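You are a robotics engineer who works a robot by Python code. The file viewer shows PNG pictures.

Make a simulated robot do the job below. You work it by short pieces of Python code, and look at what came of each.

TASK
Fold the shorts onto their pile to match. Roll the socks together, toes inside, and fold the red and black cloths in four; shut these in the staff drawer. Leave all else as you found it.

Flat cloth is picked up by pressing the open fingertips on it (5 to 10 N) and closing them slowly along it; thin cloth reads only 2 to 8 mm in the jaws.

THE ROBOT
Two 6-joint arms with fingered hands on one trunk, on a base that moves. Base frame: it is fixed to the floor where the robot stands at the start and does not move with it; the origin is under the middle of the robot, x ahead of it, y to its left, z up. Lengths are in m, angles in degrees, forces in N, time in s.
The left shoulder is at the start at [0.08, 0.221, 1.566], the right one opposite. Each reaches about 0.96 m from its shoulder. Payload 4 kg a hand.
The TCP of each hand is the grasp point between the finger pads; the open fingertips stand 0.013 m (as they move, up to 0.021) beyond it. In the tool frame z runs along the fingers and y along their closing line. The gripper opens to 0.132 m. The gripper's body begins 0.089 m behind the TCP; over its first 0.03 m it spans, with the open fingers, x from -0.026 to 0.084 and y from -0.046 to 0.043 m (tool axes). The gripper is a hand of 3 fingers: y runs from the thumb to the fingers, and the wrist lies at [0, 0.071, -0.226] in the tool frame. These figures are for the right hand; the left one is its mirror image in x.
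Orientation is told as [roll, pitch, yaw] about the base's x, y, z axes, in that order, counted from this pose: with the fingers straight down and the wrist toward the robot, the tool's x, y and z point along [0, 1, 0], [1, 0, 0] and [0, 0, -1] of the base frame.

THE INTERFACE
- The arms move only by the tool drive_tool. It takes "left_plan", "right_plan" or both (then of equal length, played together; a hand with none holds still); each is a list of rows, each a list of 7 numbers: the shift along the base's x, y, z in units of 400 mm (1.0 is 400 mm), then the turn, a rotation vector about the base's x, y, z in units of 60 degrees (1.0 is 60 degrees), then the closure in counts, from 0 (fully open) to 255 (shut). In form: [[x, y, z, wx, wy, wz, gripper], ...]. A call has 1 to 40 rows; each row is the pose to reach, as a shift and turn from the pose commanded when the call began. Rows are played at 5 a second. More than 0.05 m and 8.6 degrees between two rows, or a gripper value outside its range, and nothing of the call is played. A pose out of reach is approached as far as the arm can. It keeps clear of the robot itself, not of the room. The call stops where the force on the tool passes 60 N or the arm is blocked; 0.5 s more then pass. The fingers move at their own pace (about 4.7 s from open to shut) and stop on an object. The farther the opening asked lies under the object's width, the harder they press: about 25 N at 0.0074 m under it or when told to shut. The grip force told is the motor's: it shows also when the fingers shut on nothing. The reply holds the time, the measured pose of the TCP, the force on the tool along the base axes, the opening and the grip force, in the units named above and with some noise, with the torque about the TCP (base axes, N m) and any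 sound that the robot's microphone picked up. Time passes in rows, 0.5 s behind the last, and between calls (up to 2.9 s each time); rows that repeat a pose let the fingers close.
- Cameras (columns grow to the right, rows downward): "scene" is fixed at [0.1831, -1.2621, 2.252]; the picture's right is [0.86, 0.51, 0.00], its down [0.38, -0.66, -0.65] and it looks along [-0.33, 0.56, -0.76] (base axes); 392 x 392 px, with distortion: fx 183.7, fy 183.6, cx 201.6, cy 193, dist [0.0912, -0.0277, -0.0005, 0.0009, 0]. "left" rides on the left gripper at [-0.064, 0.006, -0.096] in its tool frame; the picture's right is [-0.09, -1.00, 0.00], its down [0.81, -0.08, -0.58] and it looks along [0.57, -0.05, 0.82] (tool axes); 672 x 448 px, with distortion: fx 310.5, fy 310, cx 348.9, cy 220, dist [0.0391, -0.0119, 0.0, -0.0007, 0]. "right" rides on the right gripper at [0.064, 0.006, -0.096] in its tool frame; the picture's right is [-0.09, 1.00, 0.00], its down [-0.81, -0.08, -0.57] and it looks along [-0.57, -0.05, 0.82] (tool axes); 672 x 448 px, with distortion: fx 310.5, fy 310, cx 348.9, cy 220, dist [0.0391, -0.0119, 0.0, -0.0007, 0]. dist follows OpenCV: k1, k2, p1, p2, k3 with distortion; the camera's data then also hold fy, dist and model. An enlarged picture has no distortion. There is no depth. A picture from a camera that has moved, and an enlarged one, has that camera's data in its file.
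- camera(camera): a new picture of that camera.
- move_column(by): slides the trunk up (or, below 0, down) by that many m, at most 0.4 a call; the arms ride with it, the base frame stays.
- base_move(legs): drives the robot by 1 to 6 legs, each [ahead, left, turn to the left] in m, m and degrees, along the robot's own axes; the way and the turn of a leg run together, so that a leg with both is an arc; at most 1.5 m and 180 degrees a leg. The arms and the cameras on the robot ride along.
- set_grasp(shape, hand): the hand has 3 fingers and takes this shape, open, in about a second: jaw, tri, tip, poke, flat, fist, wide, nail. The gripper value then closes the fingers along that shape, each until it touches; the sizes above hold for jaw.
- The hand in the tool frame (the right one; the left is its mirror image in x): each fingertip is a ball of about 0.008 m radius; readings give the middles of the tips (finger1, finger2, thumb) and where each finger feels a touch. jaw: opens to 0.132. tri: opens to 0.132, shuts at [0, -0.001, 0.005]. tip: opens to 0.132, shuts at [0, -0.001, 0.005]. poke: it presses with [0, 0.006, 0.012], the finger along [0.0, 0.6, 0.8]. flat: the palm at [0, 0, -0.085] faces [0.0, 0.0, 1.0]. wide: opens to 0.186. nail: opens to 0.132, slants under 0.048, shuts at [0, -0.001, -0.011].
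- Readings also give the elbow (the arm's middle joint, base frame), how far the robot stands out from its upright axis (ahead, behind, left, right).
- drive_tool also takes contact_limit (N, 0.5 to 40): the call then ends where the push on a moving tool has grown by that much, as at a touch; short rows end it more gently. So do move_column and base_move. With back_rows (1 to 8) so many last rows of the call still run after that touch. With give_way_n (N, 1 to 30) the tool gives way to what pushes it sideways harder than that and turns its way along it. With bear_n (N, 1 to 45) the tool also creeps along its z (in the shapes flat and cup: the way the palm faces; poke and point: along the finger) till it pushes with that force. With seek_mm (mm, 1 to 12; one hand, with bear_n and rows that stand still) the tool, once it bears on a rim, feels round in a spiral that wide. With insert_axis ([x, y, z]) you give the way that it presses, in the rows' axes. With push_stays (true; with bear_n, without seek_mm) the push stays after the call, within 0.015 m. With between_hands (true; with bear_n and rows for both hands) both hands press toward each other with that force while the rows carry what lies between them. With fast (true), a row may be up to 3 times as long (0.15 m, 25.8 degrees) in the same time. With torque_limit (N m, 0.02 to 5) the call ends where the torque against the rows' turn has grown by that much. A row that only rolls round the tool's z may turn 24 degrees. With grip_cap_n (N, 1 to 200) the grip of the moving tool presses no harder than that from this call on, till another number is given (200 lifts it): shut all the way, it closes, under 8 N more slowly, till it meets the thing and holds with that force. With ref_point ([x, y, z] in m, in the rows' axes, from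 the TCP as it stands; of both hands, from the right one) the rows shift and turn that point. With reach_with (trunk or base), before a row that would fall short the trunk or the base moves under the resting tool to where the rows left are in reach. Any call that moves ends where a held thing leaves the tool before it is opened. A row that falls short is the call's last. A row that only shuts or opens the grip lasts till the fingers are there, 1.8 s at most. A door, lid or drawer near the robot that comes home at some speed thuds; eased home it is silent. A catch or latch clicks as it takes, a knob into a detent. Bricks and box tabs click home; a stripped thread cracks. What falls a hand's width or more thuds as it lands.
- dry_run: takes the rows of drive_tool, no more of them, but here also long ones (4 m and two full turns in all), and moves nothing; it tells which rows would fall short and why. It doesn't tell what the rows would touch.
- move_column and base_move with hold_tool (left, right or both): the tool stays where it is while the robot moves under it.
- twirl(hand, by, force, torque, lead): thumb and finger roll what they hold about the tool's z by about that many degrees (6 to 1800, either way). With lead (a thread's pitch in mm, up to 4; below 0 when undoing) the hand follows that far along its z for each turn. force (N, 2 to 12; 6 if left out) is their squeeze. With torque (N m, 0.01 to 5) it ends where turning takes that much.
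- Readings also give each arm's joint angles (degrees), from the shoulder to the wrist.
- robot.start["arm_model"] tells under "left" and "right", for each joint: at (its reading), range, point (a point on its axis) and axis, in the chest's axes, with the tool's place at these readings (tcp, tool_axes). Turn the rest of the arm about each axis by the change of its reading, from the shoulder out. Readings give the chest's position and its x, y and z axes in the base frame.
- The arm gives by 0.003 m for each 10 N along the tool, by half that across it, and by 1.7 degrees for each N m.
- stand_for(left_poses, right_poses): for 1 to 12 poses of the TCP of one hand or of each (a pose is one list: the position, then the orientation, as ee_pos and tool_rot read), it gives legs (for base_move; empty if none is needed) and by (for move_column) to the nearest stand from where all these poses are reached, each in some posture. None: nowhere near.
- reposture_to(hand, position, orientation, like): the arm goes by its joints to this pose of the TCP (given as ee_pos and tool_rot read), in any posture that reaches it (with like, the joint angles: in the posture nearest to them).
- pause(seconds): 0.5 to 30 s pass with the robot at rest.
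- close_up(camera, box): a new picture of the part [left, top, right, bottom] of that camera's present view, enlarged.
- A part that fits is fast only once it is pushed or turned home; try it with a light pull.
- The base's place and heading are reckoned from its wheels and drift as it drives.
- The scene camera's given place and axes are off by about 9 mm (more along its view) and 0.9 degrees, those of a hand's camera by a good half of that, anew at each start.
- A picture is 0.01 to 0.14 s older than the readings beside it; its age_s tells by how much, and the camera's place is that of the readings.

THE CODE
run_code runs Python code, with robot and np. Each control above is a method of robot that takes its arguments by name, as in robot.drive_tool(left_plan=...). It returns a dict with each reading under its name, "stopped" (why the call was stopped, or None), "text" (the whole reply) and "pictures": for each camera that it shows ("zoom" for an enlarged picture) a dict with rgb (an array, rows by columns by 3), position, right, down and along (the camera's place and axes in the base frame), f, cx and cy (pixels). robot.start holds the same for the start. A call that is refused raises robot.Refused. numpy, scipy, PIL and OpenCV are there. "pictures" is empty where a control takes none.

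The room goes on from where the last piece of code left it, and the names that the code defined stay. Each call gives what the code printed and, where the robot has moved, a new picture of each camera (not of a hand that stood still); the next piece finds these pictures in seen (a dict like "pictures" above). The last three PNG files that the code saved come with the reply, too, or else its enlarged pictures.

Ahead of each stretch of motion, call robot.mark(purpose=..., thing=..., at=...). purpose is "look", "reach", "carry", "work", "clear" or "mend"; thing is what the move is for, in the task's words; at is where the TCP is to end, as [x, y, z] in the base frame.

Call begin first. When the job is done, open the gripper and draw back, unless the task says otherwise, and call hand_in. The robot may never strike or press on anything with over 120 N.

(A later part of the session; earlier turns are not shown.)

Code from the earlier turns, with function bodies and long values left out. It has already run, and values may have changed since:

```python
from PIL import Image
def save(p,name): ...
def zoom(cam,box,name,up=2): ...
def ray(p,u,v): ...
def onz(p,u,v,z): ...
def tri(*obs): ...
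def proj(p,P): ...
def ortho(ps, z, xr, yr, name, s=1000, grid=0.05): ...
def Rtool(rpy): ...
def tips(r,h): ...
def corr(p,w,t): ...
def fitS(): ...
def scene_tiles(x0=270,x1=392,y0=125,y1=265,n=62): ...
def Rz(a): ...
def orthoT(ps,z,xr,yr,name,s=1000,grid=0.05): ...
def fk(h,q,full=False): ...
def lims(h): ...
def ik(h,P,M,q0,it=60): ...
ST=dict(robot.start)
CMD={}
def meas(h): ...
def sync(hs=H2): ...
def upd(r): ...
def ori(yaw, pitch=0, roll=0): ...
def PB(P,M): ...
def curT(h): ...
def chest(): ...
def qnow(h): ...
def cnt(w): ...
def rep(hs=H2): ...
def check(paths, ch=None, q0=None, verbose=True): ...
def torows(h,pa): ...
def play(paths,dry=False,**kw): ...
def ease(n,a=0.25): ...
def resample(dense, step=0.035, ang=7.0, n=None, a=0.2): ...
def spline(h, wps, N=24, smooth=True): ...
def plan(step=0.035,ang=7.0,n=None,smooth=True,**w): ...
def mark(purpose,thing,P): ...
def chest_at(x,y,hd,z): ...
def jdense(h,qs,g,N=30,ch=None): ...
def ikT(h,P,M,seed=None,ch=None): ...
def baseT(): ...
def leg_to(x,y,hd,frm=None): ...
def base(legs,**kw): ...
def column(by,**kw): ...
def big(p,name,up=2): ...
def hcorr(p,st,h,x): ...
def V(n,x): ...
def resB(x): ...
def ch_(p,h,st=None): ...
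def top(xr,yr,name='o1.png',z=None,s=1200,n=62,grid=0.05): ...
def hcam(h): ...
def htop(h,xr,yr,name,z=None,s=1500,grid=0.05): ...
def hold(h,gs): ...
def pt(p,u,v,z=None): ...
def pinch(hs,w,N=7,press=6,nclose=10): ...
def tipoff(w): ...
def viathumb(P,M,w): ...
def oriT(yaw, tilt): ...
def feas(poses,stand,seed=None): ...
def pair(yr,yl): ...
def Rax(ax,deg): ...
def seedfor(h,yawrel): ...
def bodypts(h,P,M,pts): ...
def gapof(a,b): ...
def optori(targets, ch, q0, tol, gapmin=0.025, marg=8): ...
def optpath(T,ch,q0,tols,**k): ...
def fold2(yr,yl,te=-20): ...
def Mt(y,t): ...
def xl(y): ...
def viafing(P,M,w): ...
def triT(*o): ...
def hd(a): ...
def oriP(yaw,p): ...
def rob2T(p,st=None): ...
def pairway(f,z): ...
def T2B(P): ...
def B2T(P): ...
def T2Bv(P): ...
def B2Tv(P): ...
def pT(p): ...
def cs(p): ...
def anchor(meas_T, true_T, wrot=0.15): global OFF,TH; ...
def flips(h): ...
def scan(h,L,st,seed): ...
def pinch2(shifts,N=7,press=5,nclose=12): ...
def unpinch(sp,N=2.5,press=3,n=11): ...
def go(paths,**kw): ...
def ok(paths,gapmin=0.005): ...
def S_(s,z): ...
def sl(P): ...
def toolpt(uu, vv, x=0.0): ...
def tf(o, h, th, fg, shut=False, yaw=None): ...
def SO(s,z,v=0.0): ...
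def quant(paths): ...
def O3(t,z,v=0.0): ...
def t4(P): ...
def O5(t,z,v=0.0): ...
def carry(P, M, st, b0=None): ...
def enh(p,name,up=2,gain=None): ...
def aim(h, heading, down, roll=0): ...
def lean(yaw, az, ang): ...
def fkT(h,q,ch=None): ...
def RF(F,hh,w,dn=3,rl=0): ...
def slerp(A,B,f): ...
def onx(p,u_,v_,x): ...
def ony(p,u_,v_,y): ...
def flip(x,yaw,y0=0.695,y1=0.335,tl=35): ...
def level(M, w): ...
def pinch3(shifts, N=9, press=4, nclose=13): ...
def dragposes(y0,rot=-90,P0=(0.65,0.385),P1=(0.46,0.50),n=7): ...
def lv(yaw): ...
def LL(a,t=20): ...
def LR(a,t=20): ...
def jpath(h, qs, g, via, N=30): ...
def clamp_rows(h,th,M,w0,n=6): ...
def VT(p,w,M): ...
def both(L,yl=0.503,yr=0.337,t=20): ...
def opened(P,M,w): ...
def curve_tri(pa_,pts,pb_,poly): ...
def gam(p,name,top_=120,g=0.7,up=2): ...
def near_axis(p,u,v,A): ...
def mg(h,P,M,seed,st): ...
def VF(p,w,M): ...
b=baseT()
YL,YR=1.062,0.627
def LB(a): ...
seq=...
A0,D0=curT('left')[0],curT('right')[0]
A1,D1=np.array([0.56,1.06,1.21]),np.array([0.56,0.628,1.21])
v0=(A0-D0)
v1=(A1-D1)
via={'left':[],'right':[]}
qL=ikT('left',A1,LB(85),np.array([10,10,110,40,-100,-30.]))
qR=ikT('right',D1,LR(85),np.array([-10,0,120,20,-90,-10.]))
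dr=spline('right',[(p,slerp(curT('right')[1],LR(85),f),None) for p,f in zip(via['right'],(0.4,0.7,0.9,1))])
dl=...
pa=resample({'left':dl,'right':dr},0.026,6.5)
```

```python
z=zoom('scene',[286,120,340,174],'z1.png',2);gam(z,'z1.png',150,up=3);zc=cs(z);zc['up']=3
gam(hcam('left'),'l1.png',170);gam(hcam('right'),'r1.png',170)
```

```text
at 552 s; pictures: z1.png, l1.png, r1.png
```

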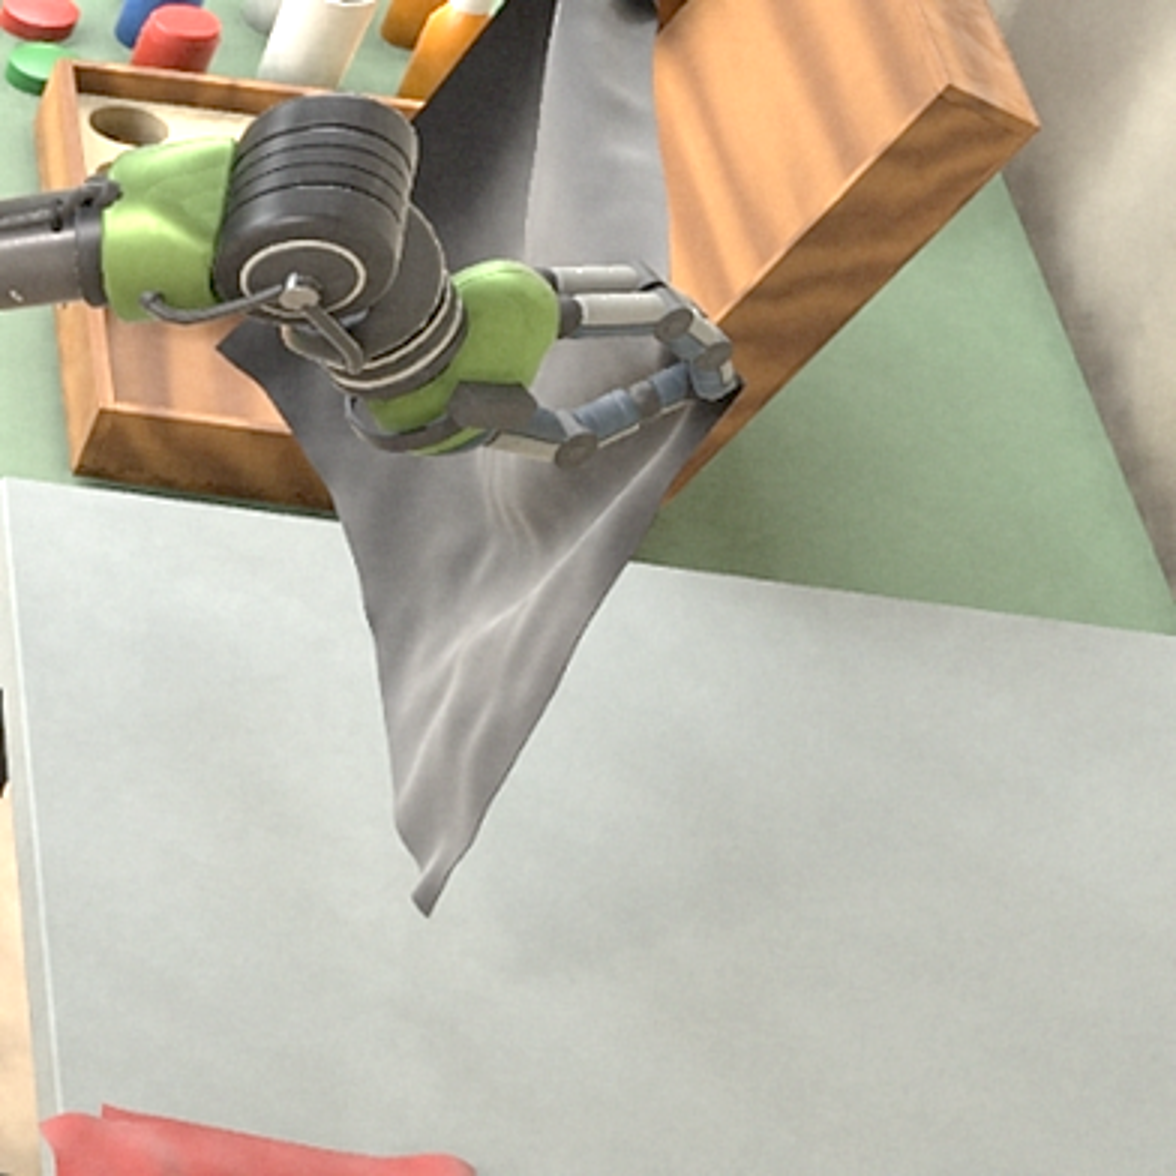

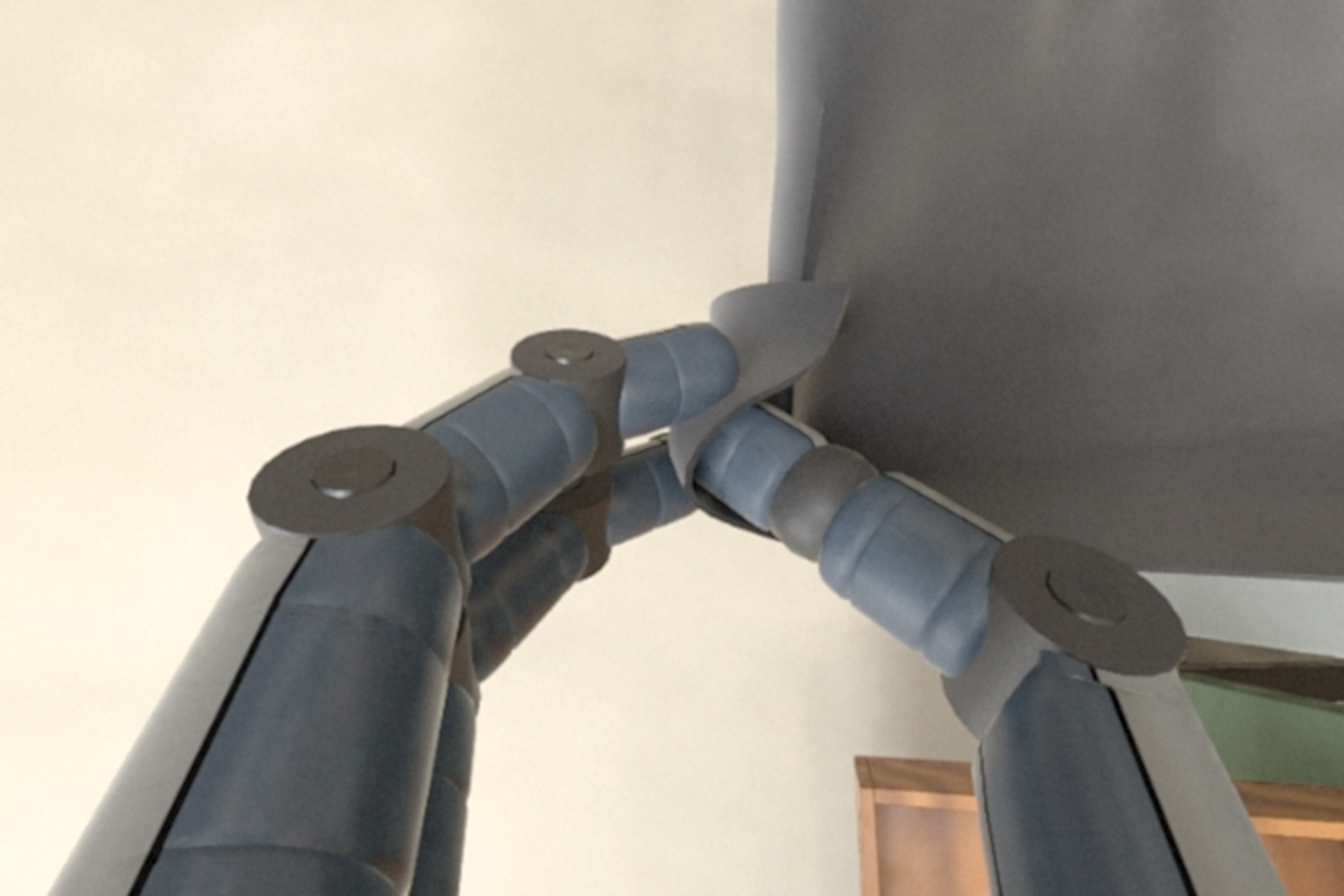

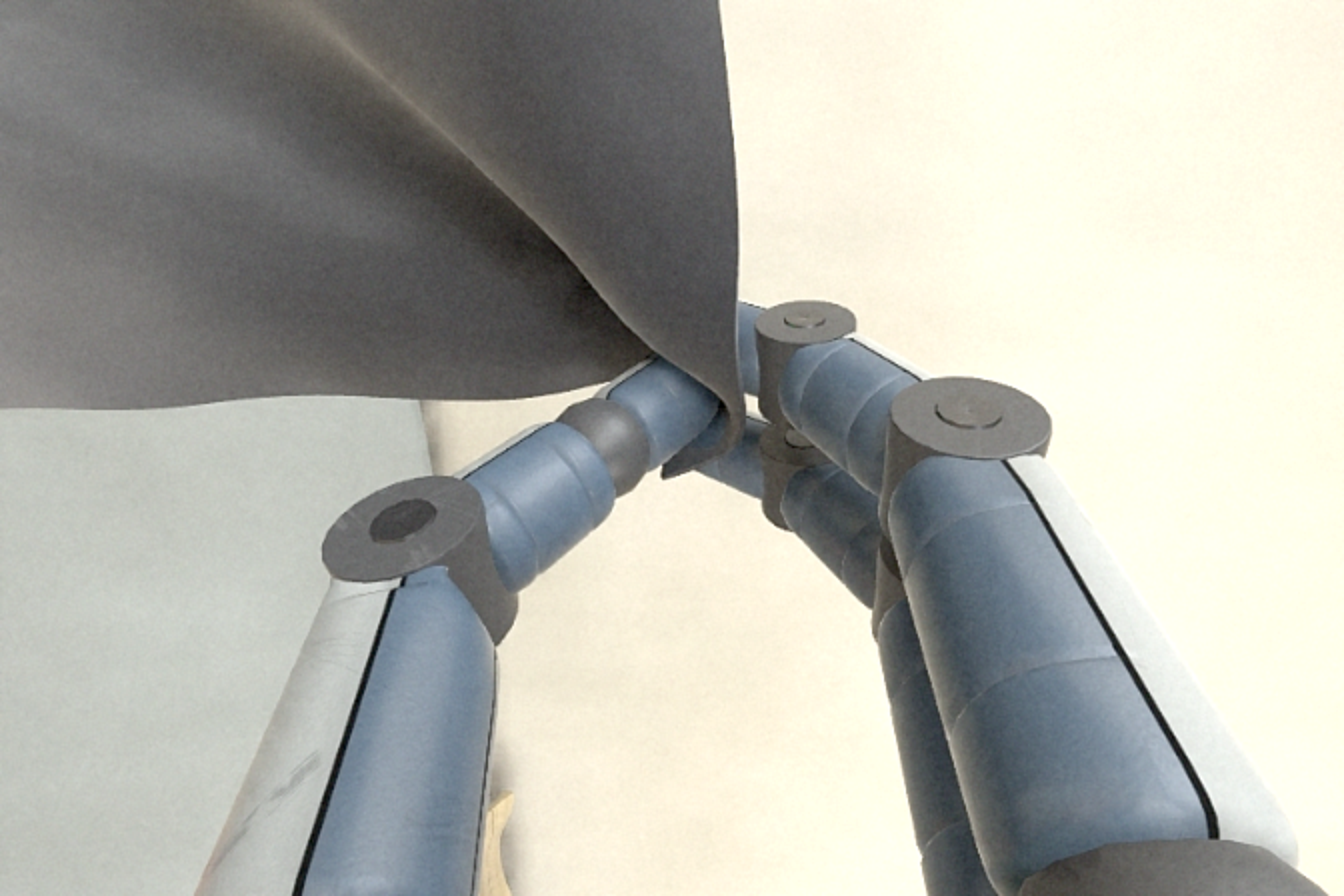

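```python
print('C',[ony(zc,428,917,y) for y in (0.61,0.63,0.65)]);print('B',[ony(zc,218,347,y) for y in (1.0,1.03,1.06,1.09)])
```

```text
C [array([0.5663, 0.61  , 0.9063]), array([0.5741, 0.63  , 0.8919]), array([0.5819, 0.65  , 0.8775])]
B [array([0.4653, 1.    , 0.9842]), array([0.4737, 1.03  , 0.9674]), array([0.482 , 1.06  , 0.9505]), array([0.4903, 1.09  , 0.9337])]
at 552 s; pictures: none, as the robot has not moved
```

```python
mark('work','black cloth',[0.735,0.845,0.955])
seq=[(0.45,1.17,85),(0.365,1.125,88),(0.355,1.055,85),(0.45,1.035,78),(0.60,1.005,68),(0.74,0.955,60)]
pa=plan(left=[([x-0.012*(x>0.5),1.063,z_],LB(a),None) for x,z_,a in seq],right=[([x,0.625,z_],LR(a),None) for x,z_,a in seq],step=0.026)
check(pa);go(pa);rep(['left','right'])
ps=top((0.46,0.86),(0.52,1.16),'o1.png',s=1600,grid=0.02)
def gamf(name,top_=150,g=0.7):
    a=np.array(Image.open(name)).astype(float);Image.fromarray(np.clip(255*(a/top_)**g,0,255).astype(np.uint8)).save(name)
gamf('o1.png',170)
```

```text
left n 32 maxerr 0.0001 bad [] margin [ 43.  34.  17. 116.   9.  66.] maxdq 7 wall 0.743 low 0.918 qend [ 13.  21.  61.  18. -72. -62.]
right n 32 maxerr 0.0001 bad [] margin [ 35.  17.   7. 116.  31.  71.] maxdq 16 wall 0.756 low 0.918 qend [  6.  14.  71.   9. -67. -28.]
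 arm gap -0.050
Traceback (most recent call last):
  File "code274", line 4, in <module>
    check(pa);go(pa);rep(['left','right'])
              ~~^^^^
  File "code95", line 13, in go
    ok(paths);return play(paths,**kw)
    ~~^^^^^^^
  File "code96", line 11, in ok
    gp=min(gapof(a,b) for a,b in zip(bp['left'],bp['right']));assert gp>gapmin,('gap',gp)
                                                                     ^^^^^^^^^
AssertionError: ('gap', np.float64(-0.04989246262622067))
at 552 s; pictures: none, as the robot has not moved
```

```python
seqR=[(0.51,1.17,80),(0.515,1.122,78),(0.575,1.082,73),(0.66,1.02,66),(0.742,0.957,60)]
seqL=[(0.52,1.155,80),(0.52,1.095,78),(0.572,1.06,73),(0.652,1.005,66),(0.733,0.945,60)]
pa=plan(left=[([x,1.063,z_],LB(a),None) for x,z_,a in seqL],right=[([x,0.625,z_],LR(a),None) for x,z_,a in seqR],step=0.024)
check(pa);go(pa);rep(['left','right'])
ps=top((0.46,0.86),(0.52,1.16),'o1.png',s=1600,grid=0.02)
def gamf(name,top_=150,g=0.7):
    a=np.array(Image.open(name)).astype(float);Image.fromarray(np.clip(255*(a/top_)**g,0,255).astype(np.uint8)).save(name)
gamf('o1.png',170)
```

```text
left n 21 maxerr 0.0001 bad [] margin [ 76.  52.  22. 121.  16. 101.] maxdq 6 wall 0.748 low 0.908 qend [ 13.  23.  57.  18. -70. -63.]
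right n 21 maxerr 0.0001 bad [] margin [ 87.  39.  10. 139.  37. 133.] maxdq 6 wall 0.758 low 0.920 qend [  6.  14.  71.   9. -68. -28.]
 arm gap 0.252
t 553.1 stopped: None base [-0.1659, 0.8331, 15.5] chest z 1.5495
  left T [0.5318 1.0618 1.1827] rot [0.5, -82.5, -29.9] F [3.2, -1.2, 0.9] open 0.005 gf 24.8 q [ 30.9 -10.5 125.3  41.6 -99.1 -63.3]
  right T [0.5307 0.6263 1.1945] rot [-1.7, -83.0, 37.1] F [0.5, 0.6, -0.3] open 0.0 gf 25.2 q [ 18.6 -24.3 137.6  25.5 -78.2 -35.7]
at 553 s; pictures: scene, right, left, o1.png
```

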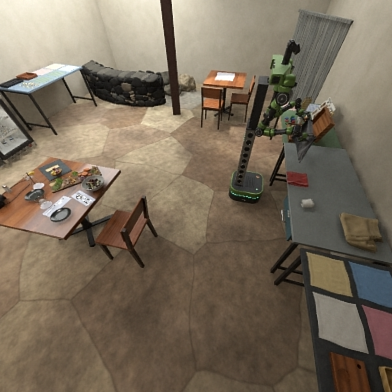

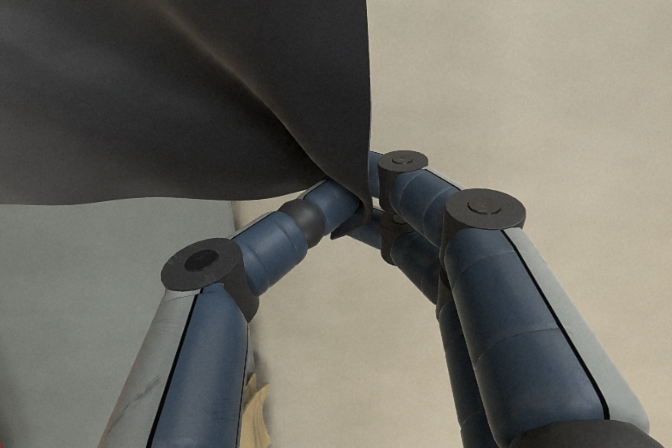

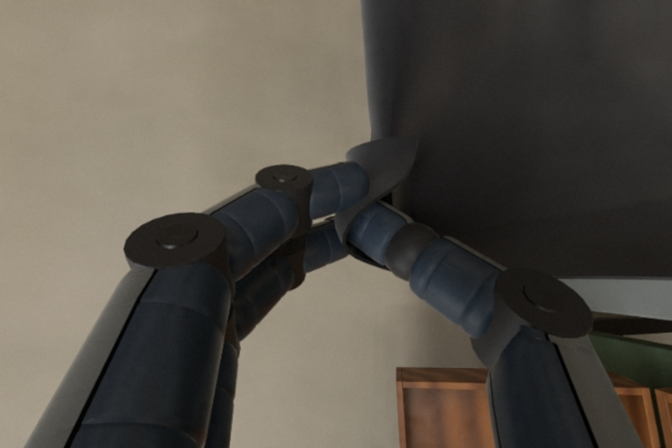

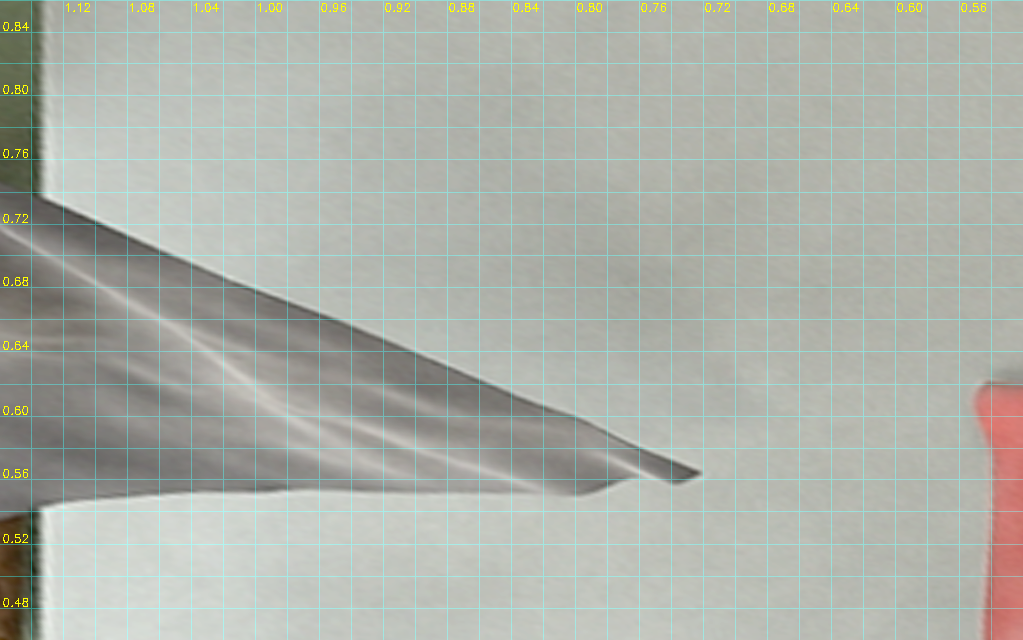

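```python
print([ (k,v) for k,v in ST.items() if 'row' in k or 'short' in k])
t=ST.get('text','');print(t[-900:])
```

```text
[('stopped in row 5 (left hand)', "the force on the tool changed by as much as was asked; the commanded pose now lies on the row's line, as far along as the tool got"), ('cut short', 'leg 1'), ('stopped in row 11 (left hand)', "the force on the tool changed by as much as was asked; the commanded pose now lies on the row's line, as far along as the tool got"), ('stopped in row 8 (left hand)', 'the held thing left the tool; the commanded pose is now the measured one')]
0]
left_opening: 0.1319
left_gripper_force: 0.1
left_shape: jaw
left_fingertips: [[-0.012, 0.0741, 0.0042], [0.0122, 0.0733, 0.0047], [-0.0003, -0.0752, 0.0039]]
left_joint angles: [11.7, 17.6, 0.0, 56.9, -8.1, -113.5, -12.4]
left_elbow: [0.226, 0.251, 1.219]
right_ee_pos: [0.401, -0.1086, 0.8477]
right_tool_rot: [-0.1, 0.1, 0.1]
right_ft_force: [0.0, 0.0, 0.0]
right_torque: [0.0, 0.0, 0.0]
right_opening: 0.1319
right_gripper_force: 0.0
right_shape: jaw
right_fingertips: [[0.0125, 0.0741, 0.0045], [-0.0121, 0.0739, 0.005], [0.001, -0.076, 0.0039]]
right_joint angles: [-16.1, 7.1, 0.0, 68.1, 11.1, -113.7, 16.9]
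right_elbow: [0.161, -0.198, 1.198]
trunk travel left (down, up): [-0.818, 0.022]
robot x, y, heading: [-0.0019, -0.0006, -0.3]
stands out: [0.6, 0.29, 0.36, 0.31]
chest position: [0.0036, 0.0008, 1.5654]
chest axes: [[1.0, 0.0, -0.0023], [0.0, 1.0, -0.0005], [0.0023, 0.0005, 1.0]]
at 553 s; pictures: none, as the robot has not moved
```

```python
pa=plan(left=[([x,1.063,z_],LB(a),None) for x,z_,a in seqL],right=[([x,0.625,z_],LR(a),None) for x,z_,a in seqR],step=0.024)
play(pa,dry=True)
```

```text
right hand would fall short: row 1, 2, 3, 4, 5, 6 (row 1: the arm would meet the robot's body; short by 0.007 m and 1.0 degrees; another posture of the arm reaches the last pose; with reach_with the robot looks for a place from which the rows are in reach)
left fingertips at the last pose, as now bent (base frame): [[0.432, 1.217, 0.948], [0.444, 1.238, 0.949], [0.432, 1.231, 0.942]]
right fingertips at the last pose, as now bent (base frame): [[0.557, 0.823, 0.955], [0.57, 0.803, 0.955], [0.559, 0.81, 0.95]]
at 556 s; pictures: scene
```

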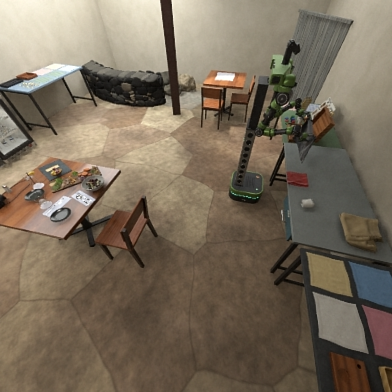

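```python
CMD['left']=meas('left');CMD['right']=meas('right')
seqR=[(0.53,1.16,80,6),(0.535,1.122,78,0),(0.59,1.08,73,3),(0.668,1.02,66,9),(0.745,0.957,60,15)]
seqL=[(0.535,1.14,80),(0.54,1.095,78),(0.588,1.058,73),(0.66,1.005,66),(0.736,0.945,60)]
pa=plan(left=[([x,1.063,z_],LB(a),None) for x,z_,a in seqL],right=[([x,0.625,z_],LR(a,t_),None) for x,z_,a,t_ in seqR],step=0.022,ang=5)
check(pa)
txt=robot.dry_run(**{h+'_plan':torows(h,p) for h,p in pa.items()})['text'];print(txt[:400])
if 'fall short' not in txt:
    r=go(pa);rep(['left','right'])
    ps=top((0.46,0.86),(0.52,1.16),'o1.png',s=1600,grid=0.02);gamf('o1.png',170)
```

```text
left n 21 maxerr 0.0001 bad [] margin [ 76.  55.  23. 123.  16. 103.] maxdq 6 wall 0.751 low 0.908 qend [ 13.  23.  56.  18. -69. -63.]
right n 21 maxerr 0.0000 bad [] margin [ 90.  38.  10. 141.  38. 139.] maxdq 9 wall 0.761 low 0.920 qend [  5.  14.  72.   7. -67. -21.]
 arm gap 0.272
right hand would fall short: row 1 (row 1: the arm would meet the robot's body; short by 0.003 m and 1.0 degrees; another posture of the arm reaches the last pose; with reach_with the robot looks for a place from which the rows are in reach)
left fingertips at the last pose, as now bent (base frame): [[0.435, 1.218, 0.948], [0.447, 1.239, 0.949], [0.435, 1.232, 0.942]]
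right fingertips at the last
at 556 s; pictures: scene
```

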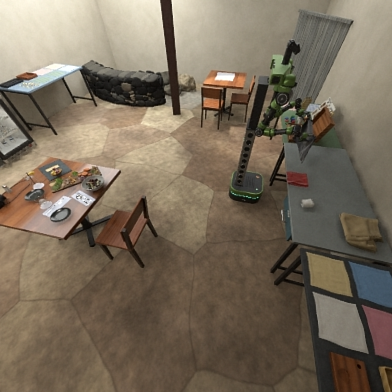

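```python
seqR=[(0.547,1.17,81,6),(0.543,1.122,78,0),(0.595,1.08,73,3),(0.67,1.02,66,9),(0.745,0.957,60,15)]
seqL=[(0.547,1.15,80),(0.548,1.095,78),(0.593,1.058,73),(0.662,1.005,66),(0.736,0.945,60)]
pa=plan(left=[([x,1.063,z_],LB(a),None) for x,z_,a in seqL],right=[([x,0.625,z_],LR(a,t_),None) for x,z_,a,t_ in seqR],step=0.022,ang=5)
pa={h:p[1:] for h,p in pa.items()}
def dry(pa):
    txt=robot.dry_run(**{h+'_plan':torows(h,p[:40]) for h,p in pa.items()})['text']
    if 'fall short' in txt: print(txt[:400])
    return 'fall short' not in txt
if dry(pa):
    r=go(pa);rep(['left','right'])
    ps=top((0.46,0.86),(0.52,1.16),'o1.png',s=1600,grid=0.02);gamf('o1.png',170)
```

```text
t 560.5 stopped: None base [-0.1659, 0.8331, 15.5] chest z 1.5495
  left T [0.7359 1.0627 0.9449] rot [-0.1, -59.9, -29.6] F [2.3, -1.9, 0.0] open 0.0046 gf 25.4 q [ 12.8  22.2  58.   17.9 -70.2 -62.8]
  right T [0.7449 0.6249 0.9567] rot [0.1, -60.0, 30.2] F [0.1, 1.6, 0.5] open 0.0 gf 25.3 q [  4.7  13.   73.2   7.1 -67.3 -20.9]
at 561 s; pictures: scene, right, left, o1.png
```

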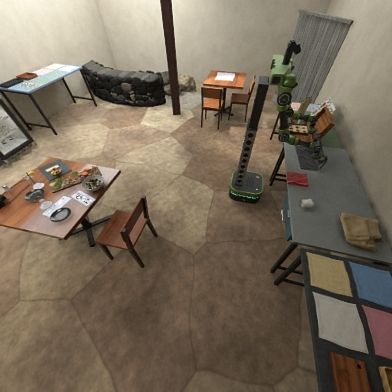

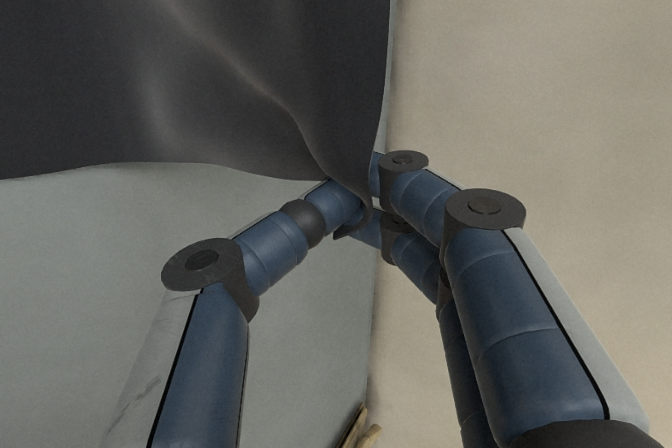

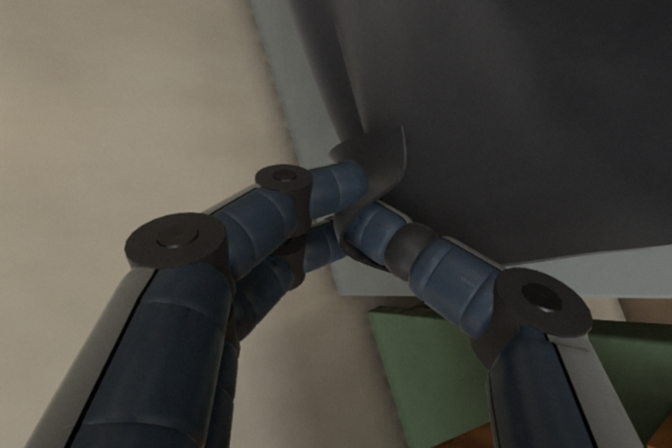

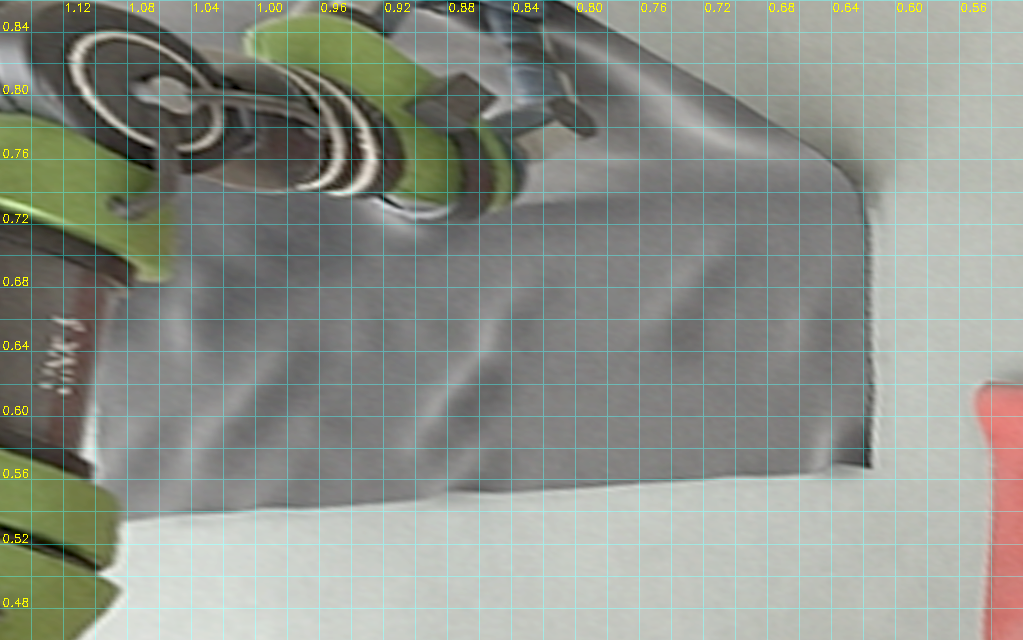

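```python
mark('work','black cloth',[0.58,0.85,0.834])
pa=plan(left=[([0.685,1.066,0.922],LB(56),None),([0.61,1.069,0.888],LB(52),None),([0.568,1.07,0.835],LB(48),None)],right=[([0.705,0.63,0.933],LR(56,13),None),([0.638,0.634,0.895],LR(52,10),None),([0.599,0.636,0.835],LR(48,8),None)],step=0.018)
check(pa)
if dry(pa):
    r=go(pa);rep(['left','right'])
    ps=top((0.46,0.86),(0.52,1.16),'o1.png',s=1600,grid=0.02);gamf('o1.png',170)
    gam(hcam('left'),'l1.png',170);gam(hcam('right'),'r1.png',170)
```

```text
left n 14 maxerr 0.0001 bad [] margin [ 92.  68.  56. 147.  41. 109.] maxdq 3 wall 0.744 low 0.812 qend [ 15.   2.  70.   7. -69. -62.]
right n 14 maxerr 0.0001 bad [] margin [103.  65.  66. 157.  44. 152.] maxdq 2 wall 0.756 low 0.812 qend [  0.  -0.  74.   1. -65.  -8.]
 arm gap 0.326
t 563.8 stopped: None base [-0.1658, 0.8331, 15.5] chest z 1.5495
  left T [0.5675 1.0703 0.8348] rot [0.1, -48.2, -29.6] F [3.1, -1.8, 1.0] open 0.0044 gf 25.3 q [ 14.8   2.   70.8   7.6 -68.8 -62.6]
  right T [0.5987 0.6356 0.8349] rot [-0.2, -48.0, 23.5] F [0.5, 1.2, 0.6] open 0.0 gf 24.3 q [  0.2  -0.8  74.    1.1 -65.2  -8.3]
at 564 s; pictures: scene, right, left, o1.png, l1.png, r1.png
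```

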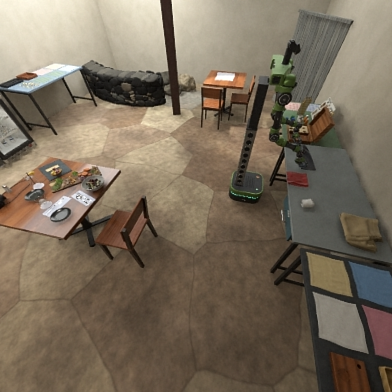

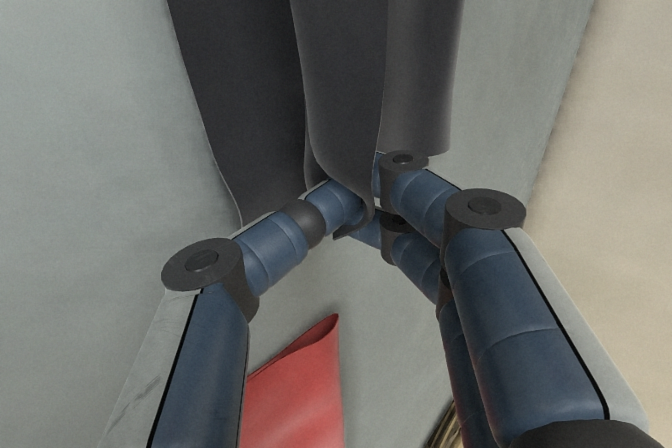

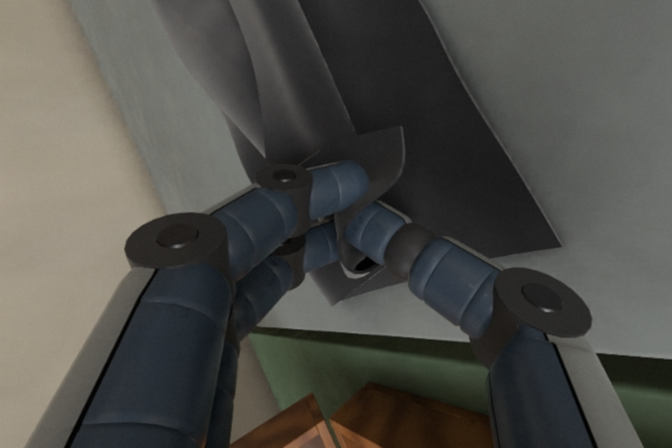

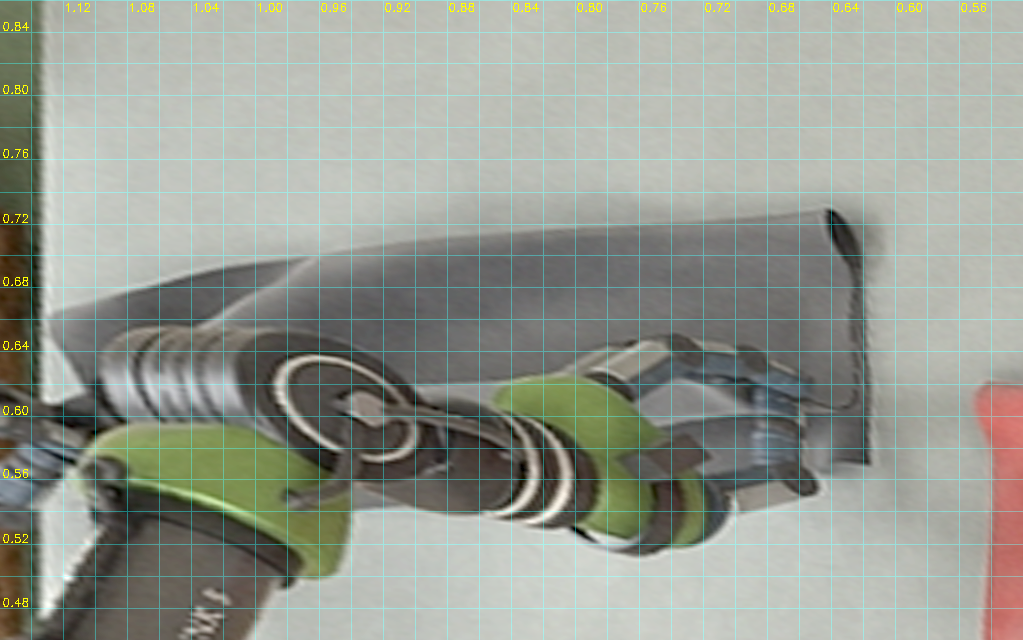

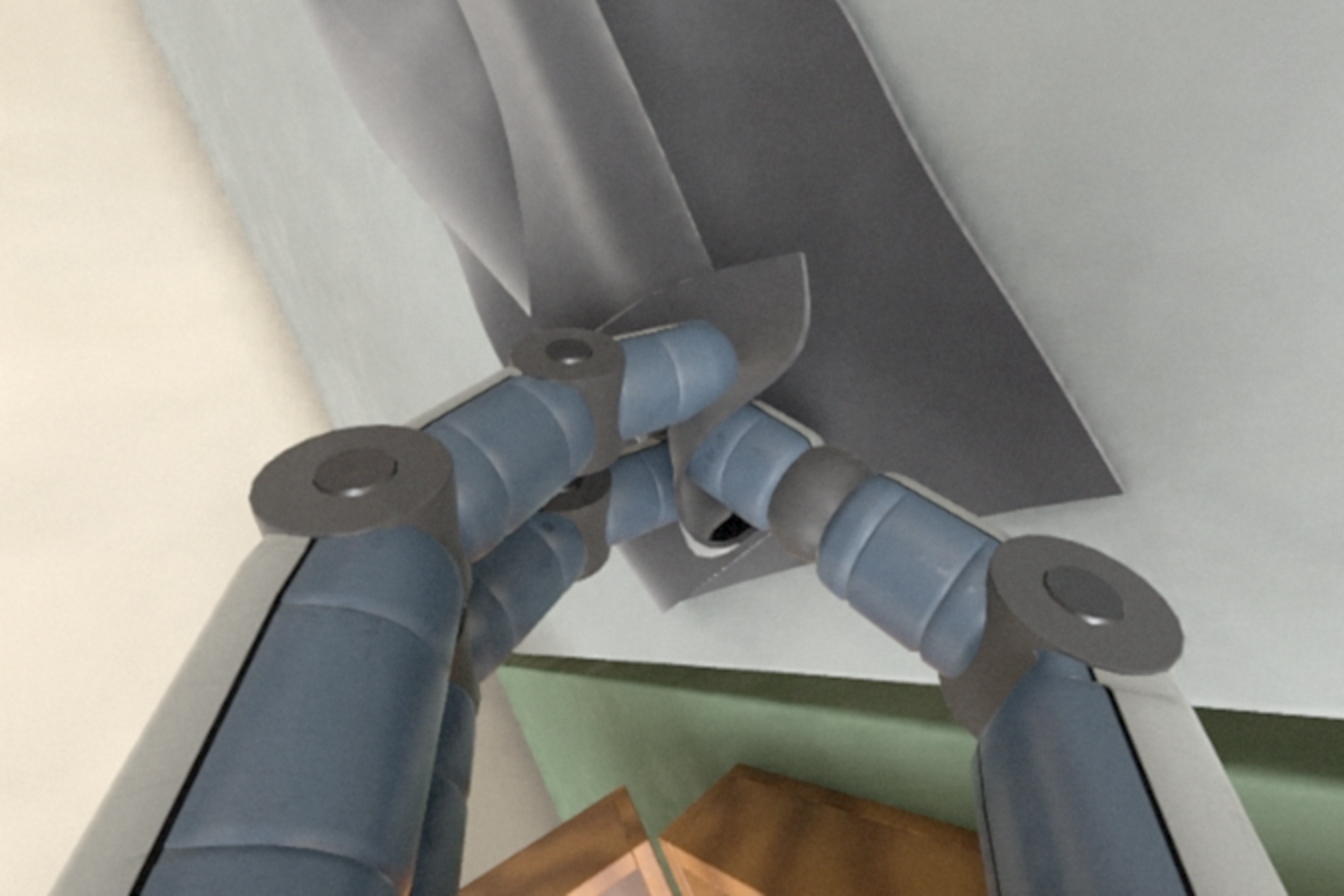

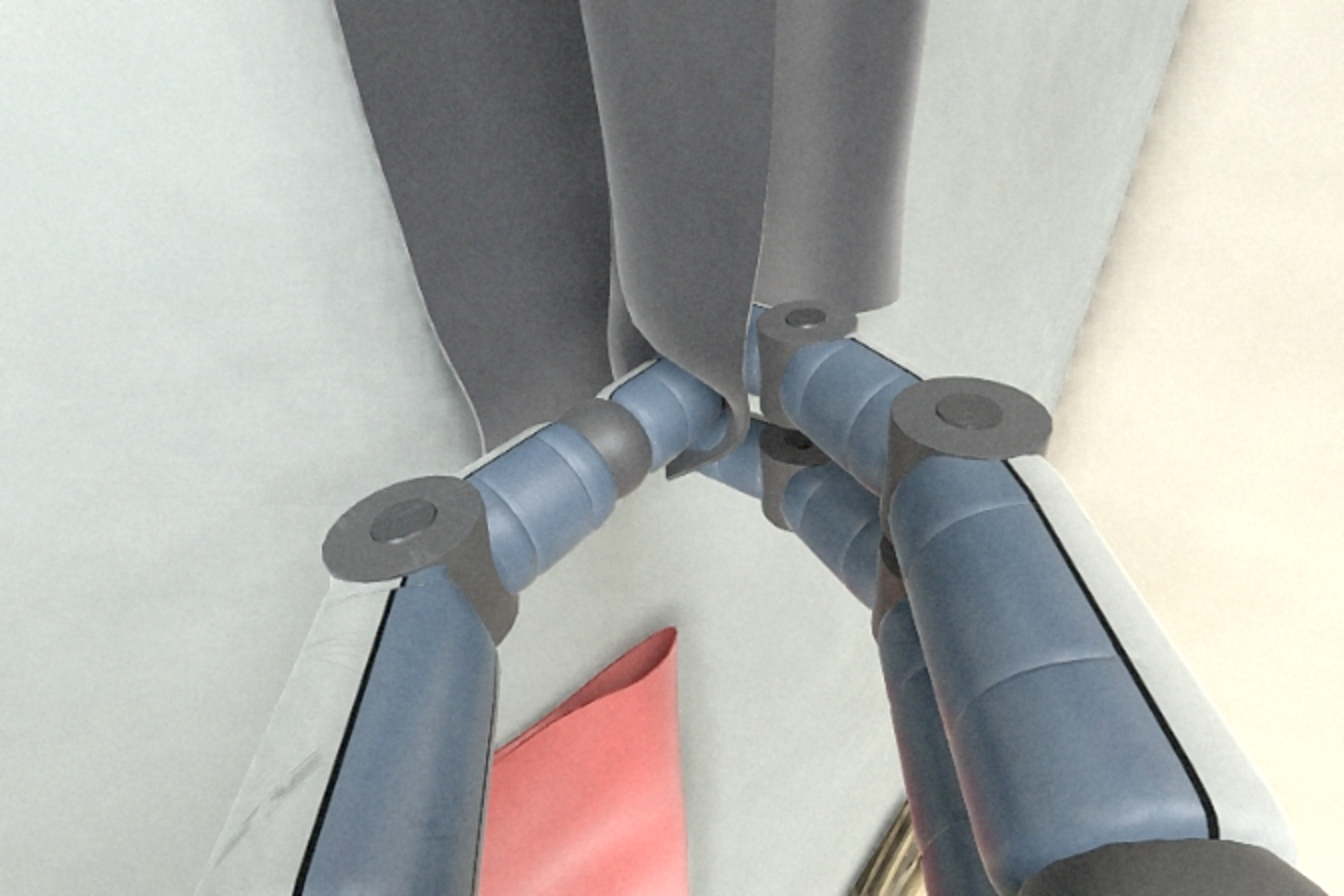

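```python
pl=hcam('left');pl=dict(pl);pl['up']=2;print('B',pt(pl,1122,492,0.803),'hem',pt(pl,835,0,0.803),'fold end',pt(pl,668,610,0.806))
ML,MR=LB(48),LR(48,8)
PLf,PRf=np.array([0.562,1.07,0.8235]),np.array([0.589,0.635,0.822])
go(plan(left=[(PLf,ML,None)],right=[(PRf,MR,None)],n=3))
mark('clear','black cloth',[0.53,0.63,0.87])
PLo,PRo=opened(PLf,ML,0.028),opened(PRf,MR,0.026)
go(quant(plan(left=[(PLo,ML,cnt(0.028))],right=[(PRo,MR,cnt(0.026))],n=6)))
pa=plan(left=[(PLo+[-0.026,0.022,0.003],ML,None),(PLo+[-0.05,0.03,0.06],ML,None)],right=[(PRo+[-0.032,-0.004,0.002],MR,None),(PRo+[-0.05,-0.004,0.055],MR,None)],step=0.015)
check(pa);go(pa);rep(['left','right'])
ps=top((0.46,0.86),(0.52,1.16),'o1.png',s=1600,grid=0.02);gamf('o1.png',170)
pl=gam(hcam('left'),'l1.png',170);pr=gam(hcam('right'),'r1.png',170)
```

```text
B [0.5236 1.1032 0.803 ] hem [0.5333 1.0149 0.803 ] fold end [0.6674 1.1185 0.806 ]
left n 8 maxerr 0.0001 bad [] margin [ 87.  59.  56. 156.  34. 105.] maxdq 4 wall 0.586 low 0.813 qend [ 20.  -7.  91.   7. -81. -67.]
right n 8 maxerr 0.0001 bad [] margin [106.  55.  54. 163.  40. 163.] maxdq 3 wall 0.614 low 0.811 qend [  1. -11.  93.   1. -75.  -9.]
 arm gap 0.310
t 568.7 stopped: None base [-0.1658, 0.8331, 15.5] chest z 1.5495
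  left T [0.5197 1.0921 0.8965] rot [0.2, -48.1, -29.7] F [2.3, -1.8, -0.3] open 0.0269 gf 0.1 q [ 20.5  -7.   91.2   7.4 -80.8 -66.8]
  right T [0.5498 0.632  0.8893] rot [-0.2, -47.9, 23.5] F [0.9, 0.3, 0.4] open 0.0266 gf 0.0 q [  0.9 -10.8  93.6   1.1 -74.8  -8.7]
at 569 s; pictures: scene, right, left, o1.png, l1.png, r1.png
```

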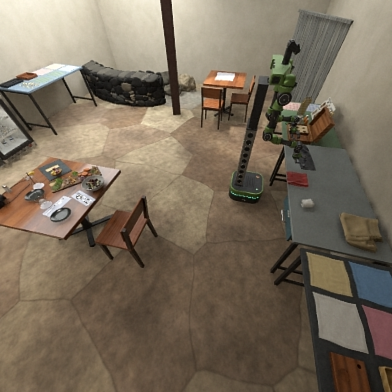

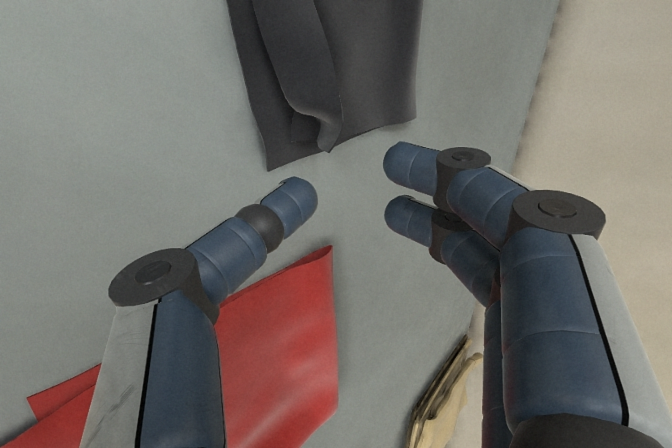

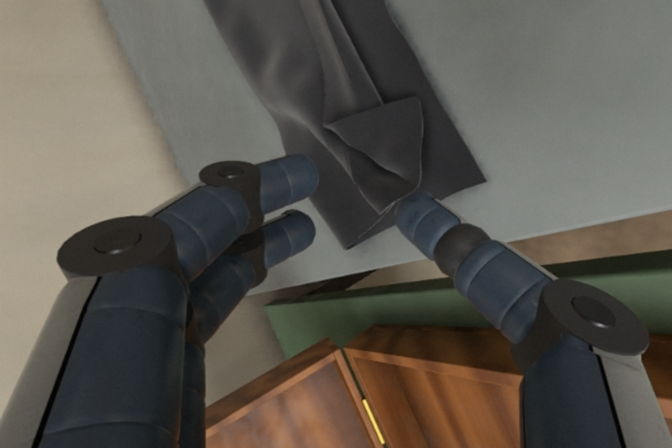

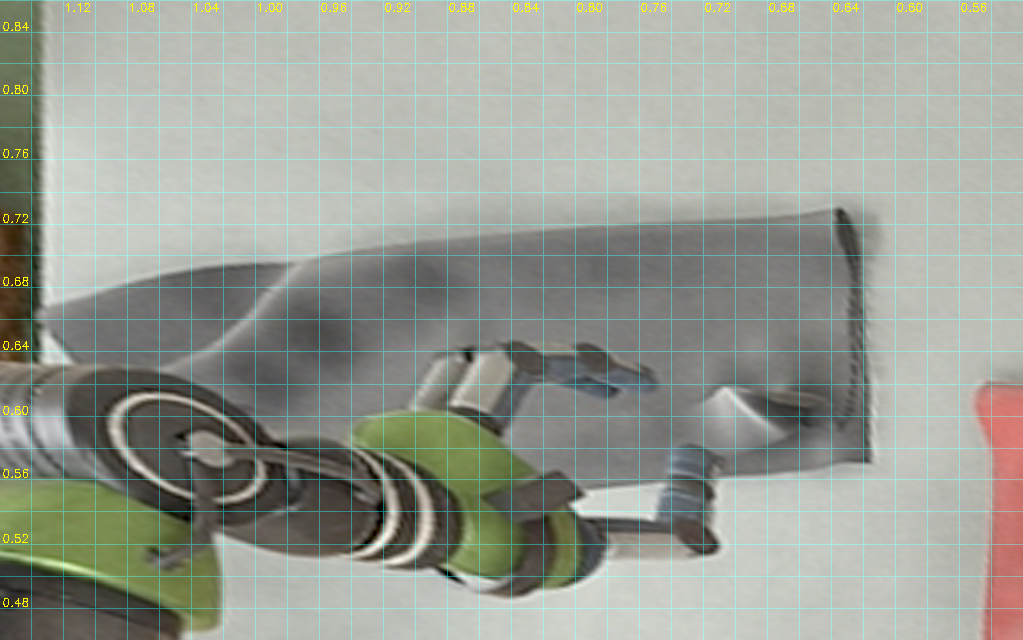

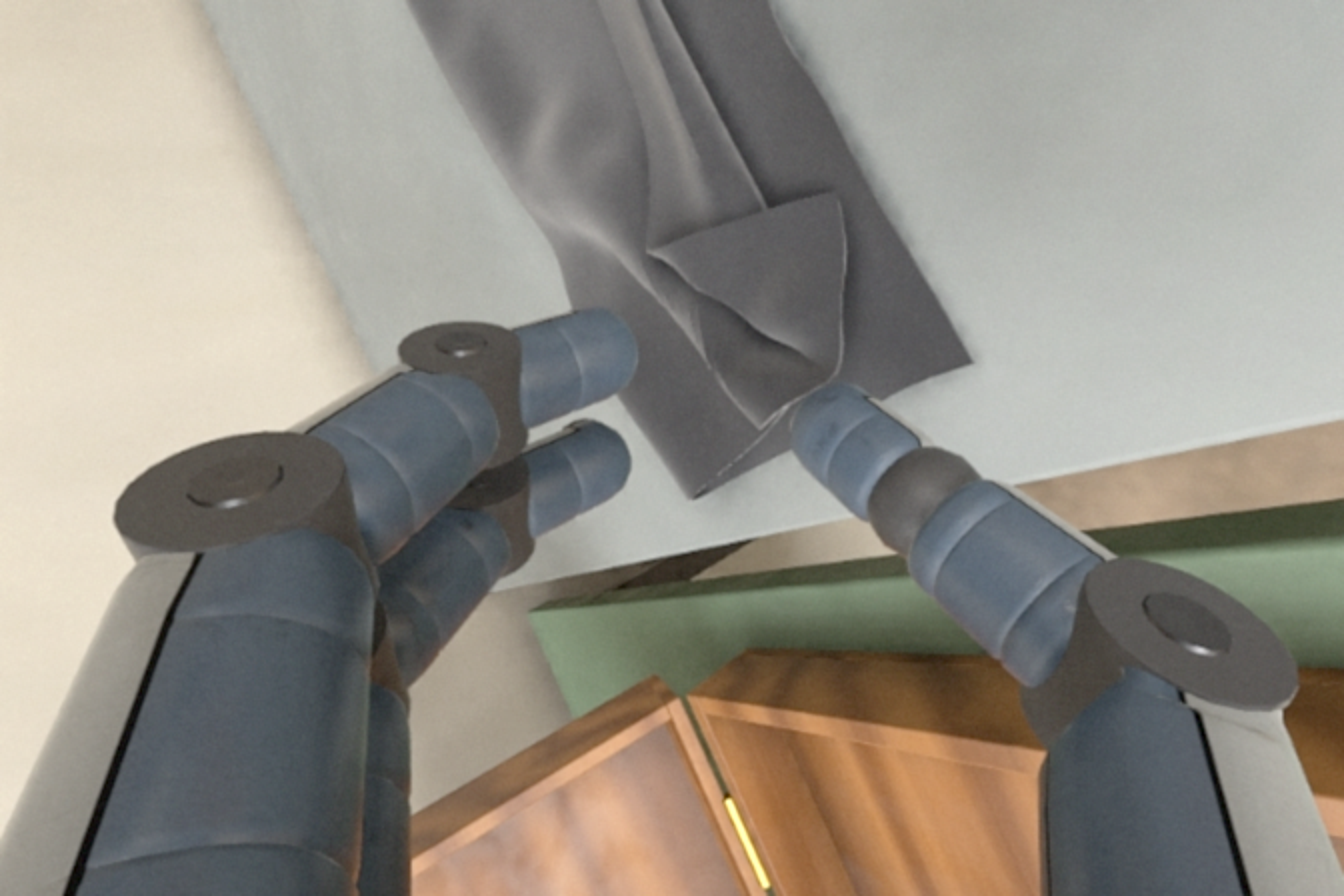

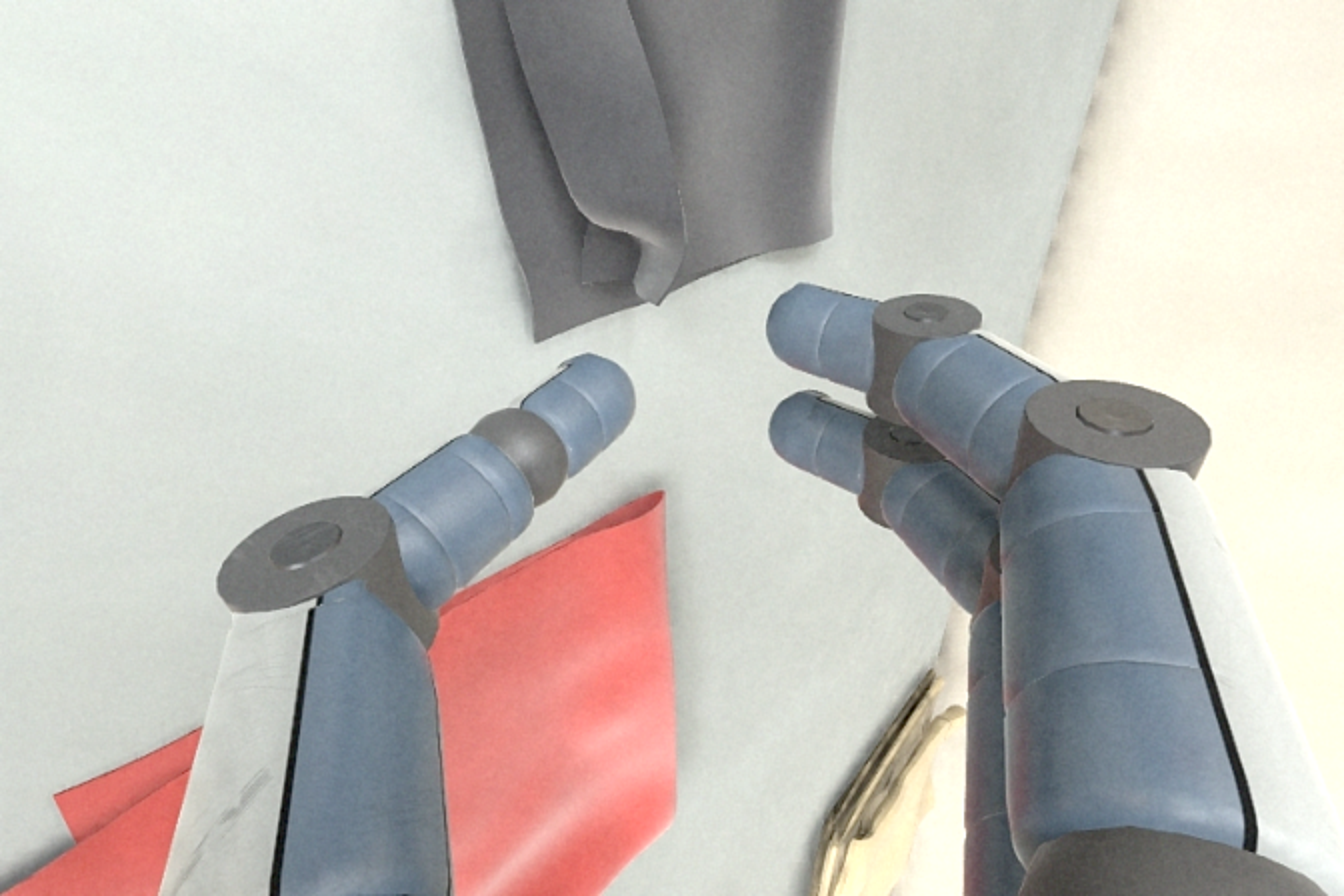

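```python
z2=zoom('right',[230,30,440,190],'z2.png',2);z2=gam(ch_(z2,'right'),'z2.png',130)
z=zoom('scene',[298,157,320,179],'z1.png',2);zc=gam(cs(z),'z1.png',140,up=3)
```

```text
at 569 s; pictures: z2.png, z1.png
```

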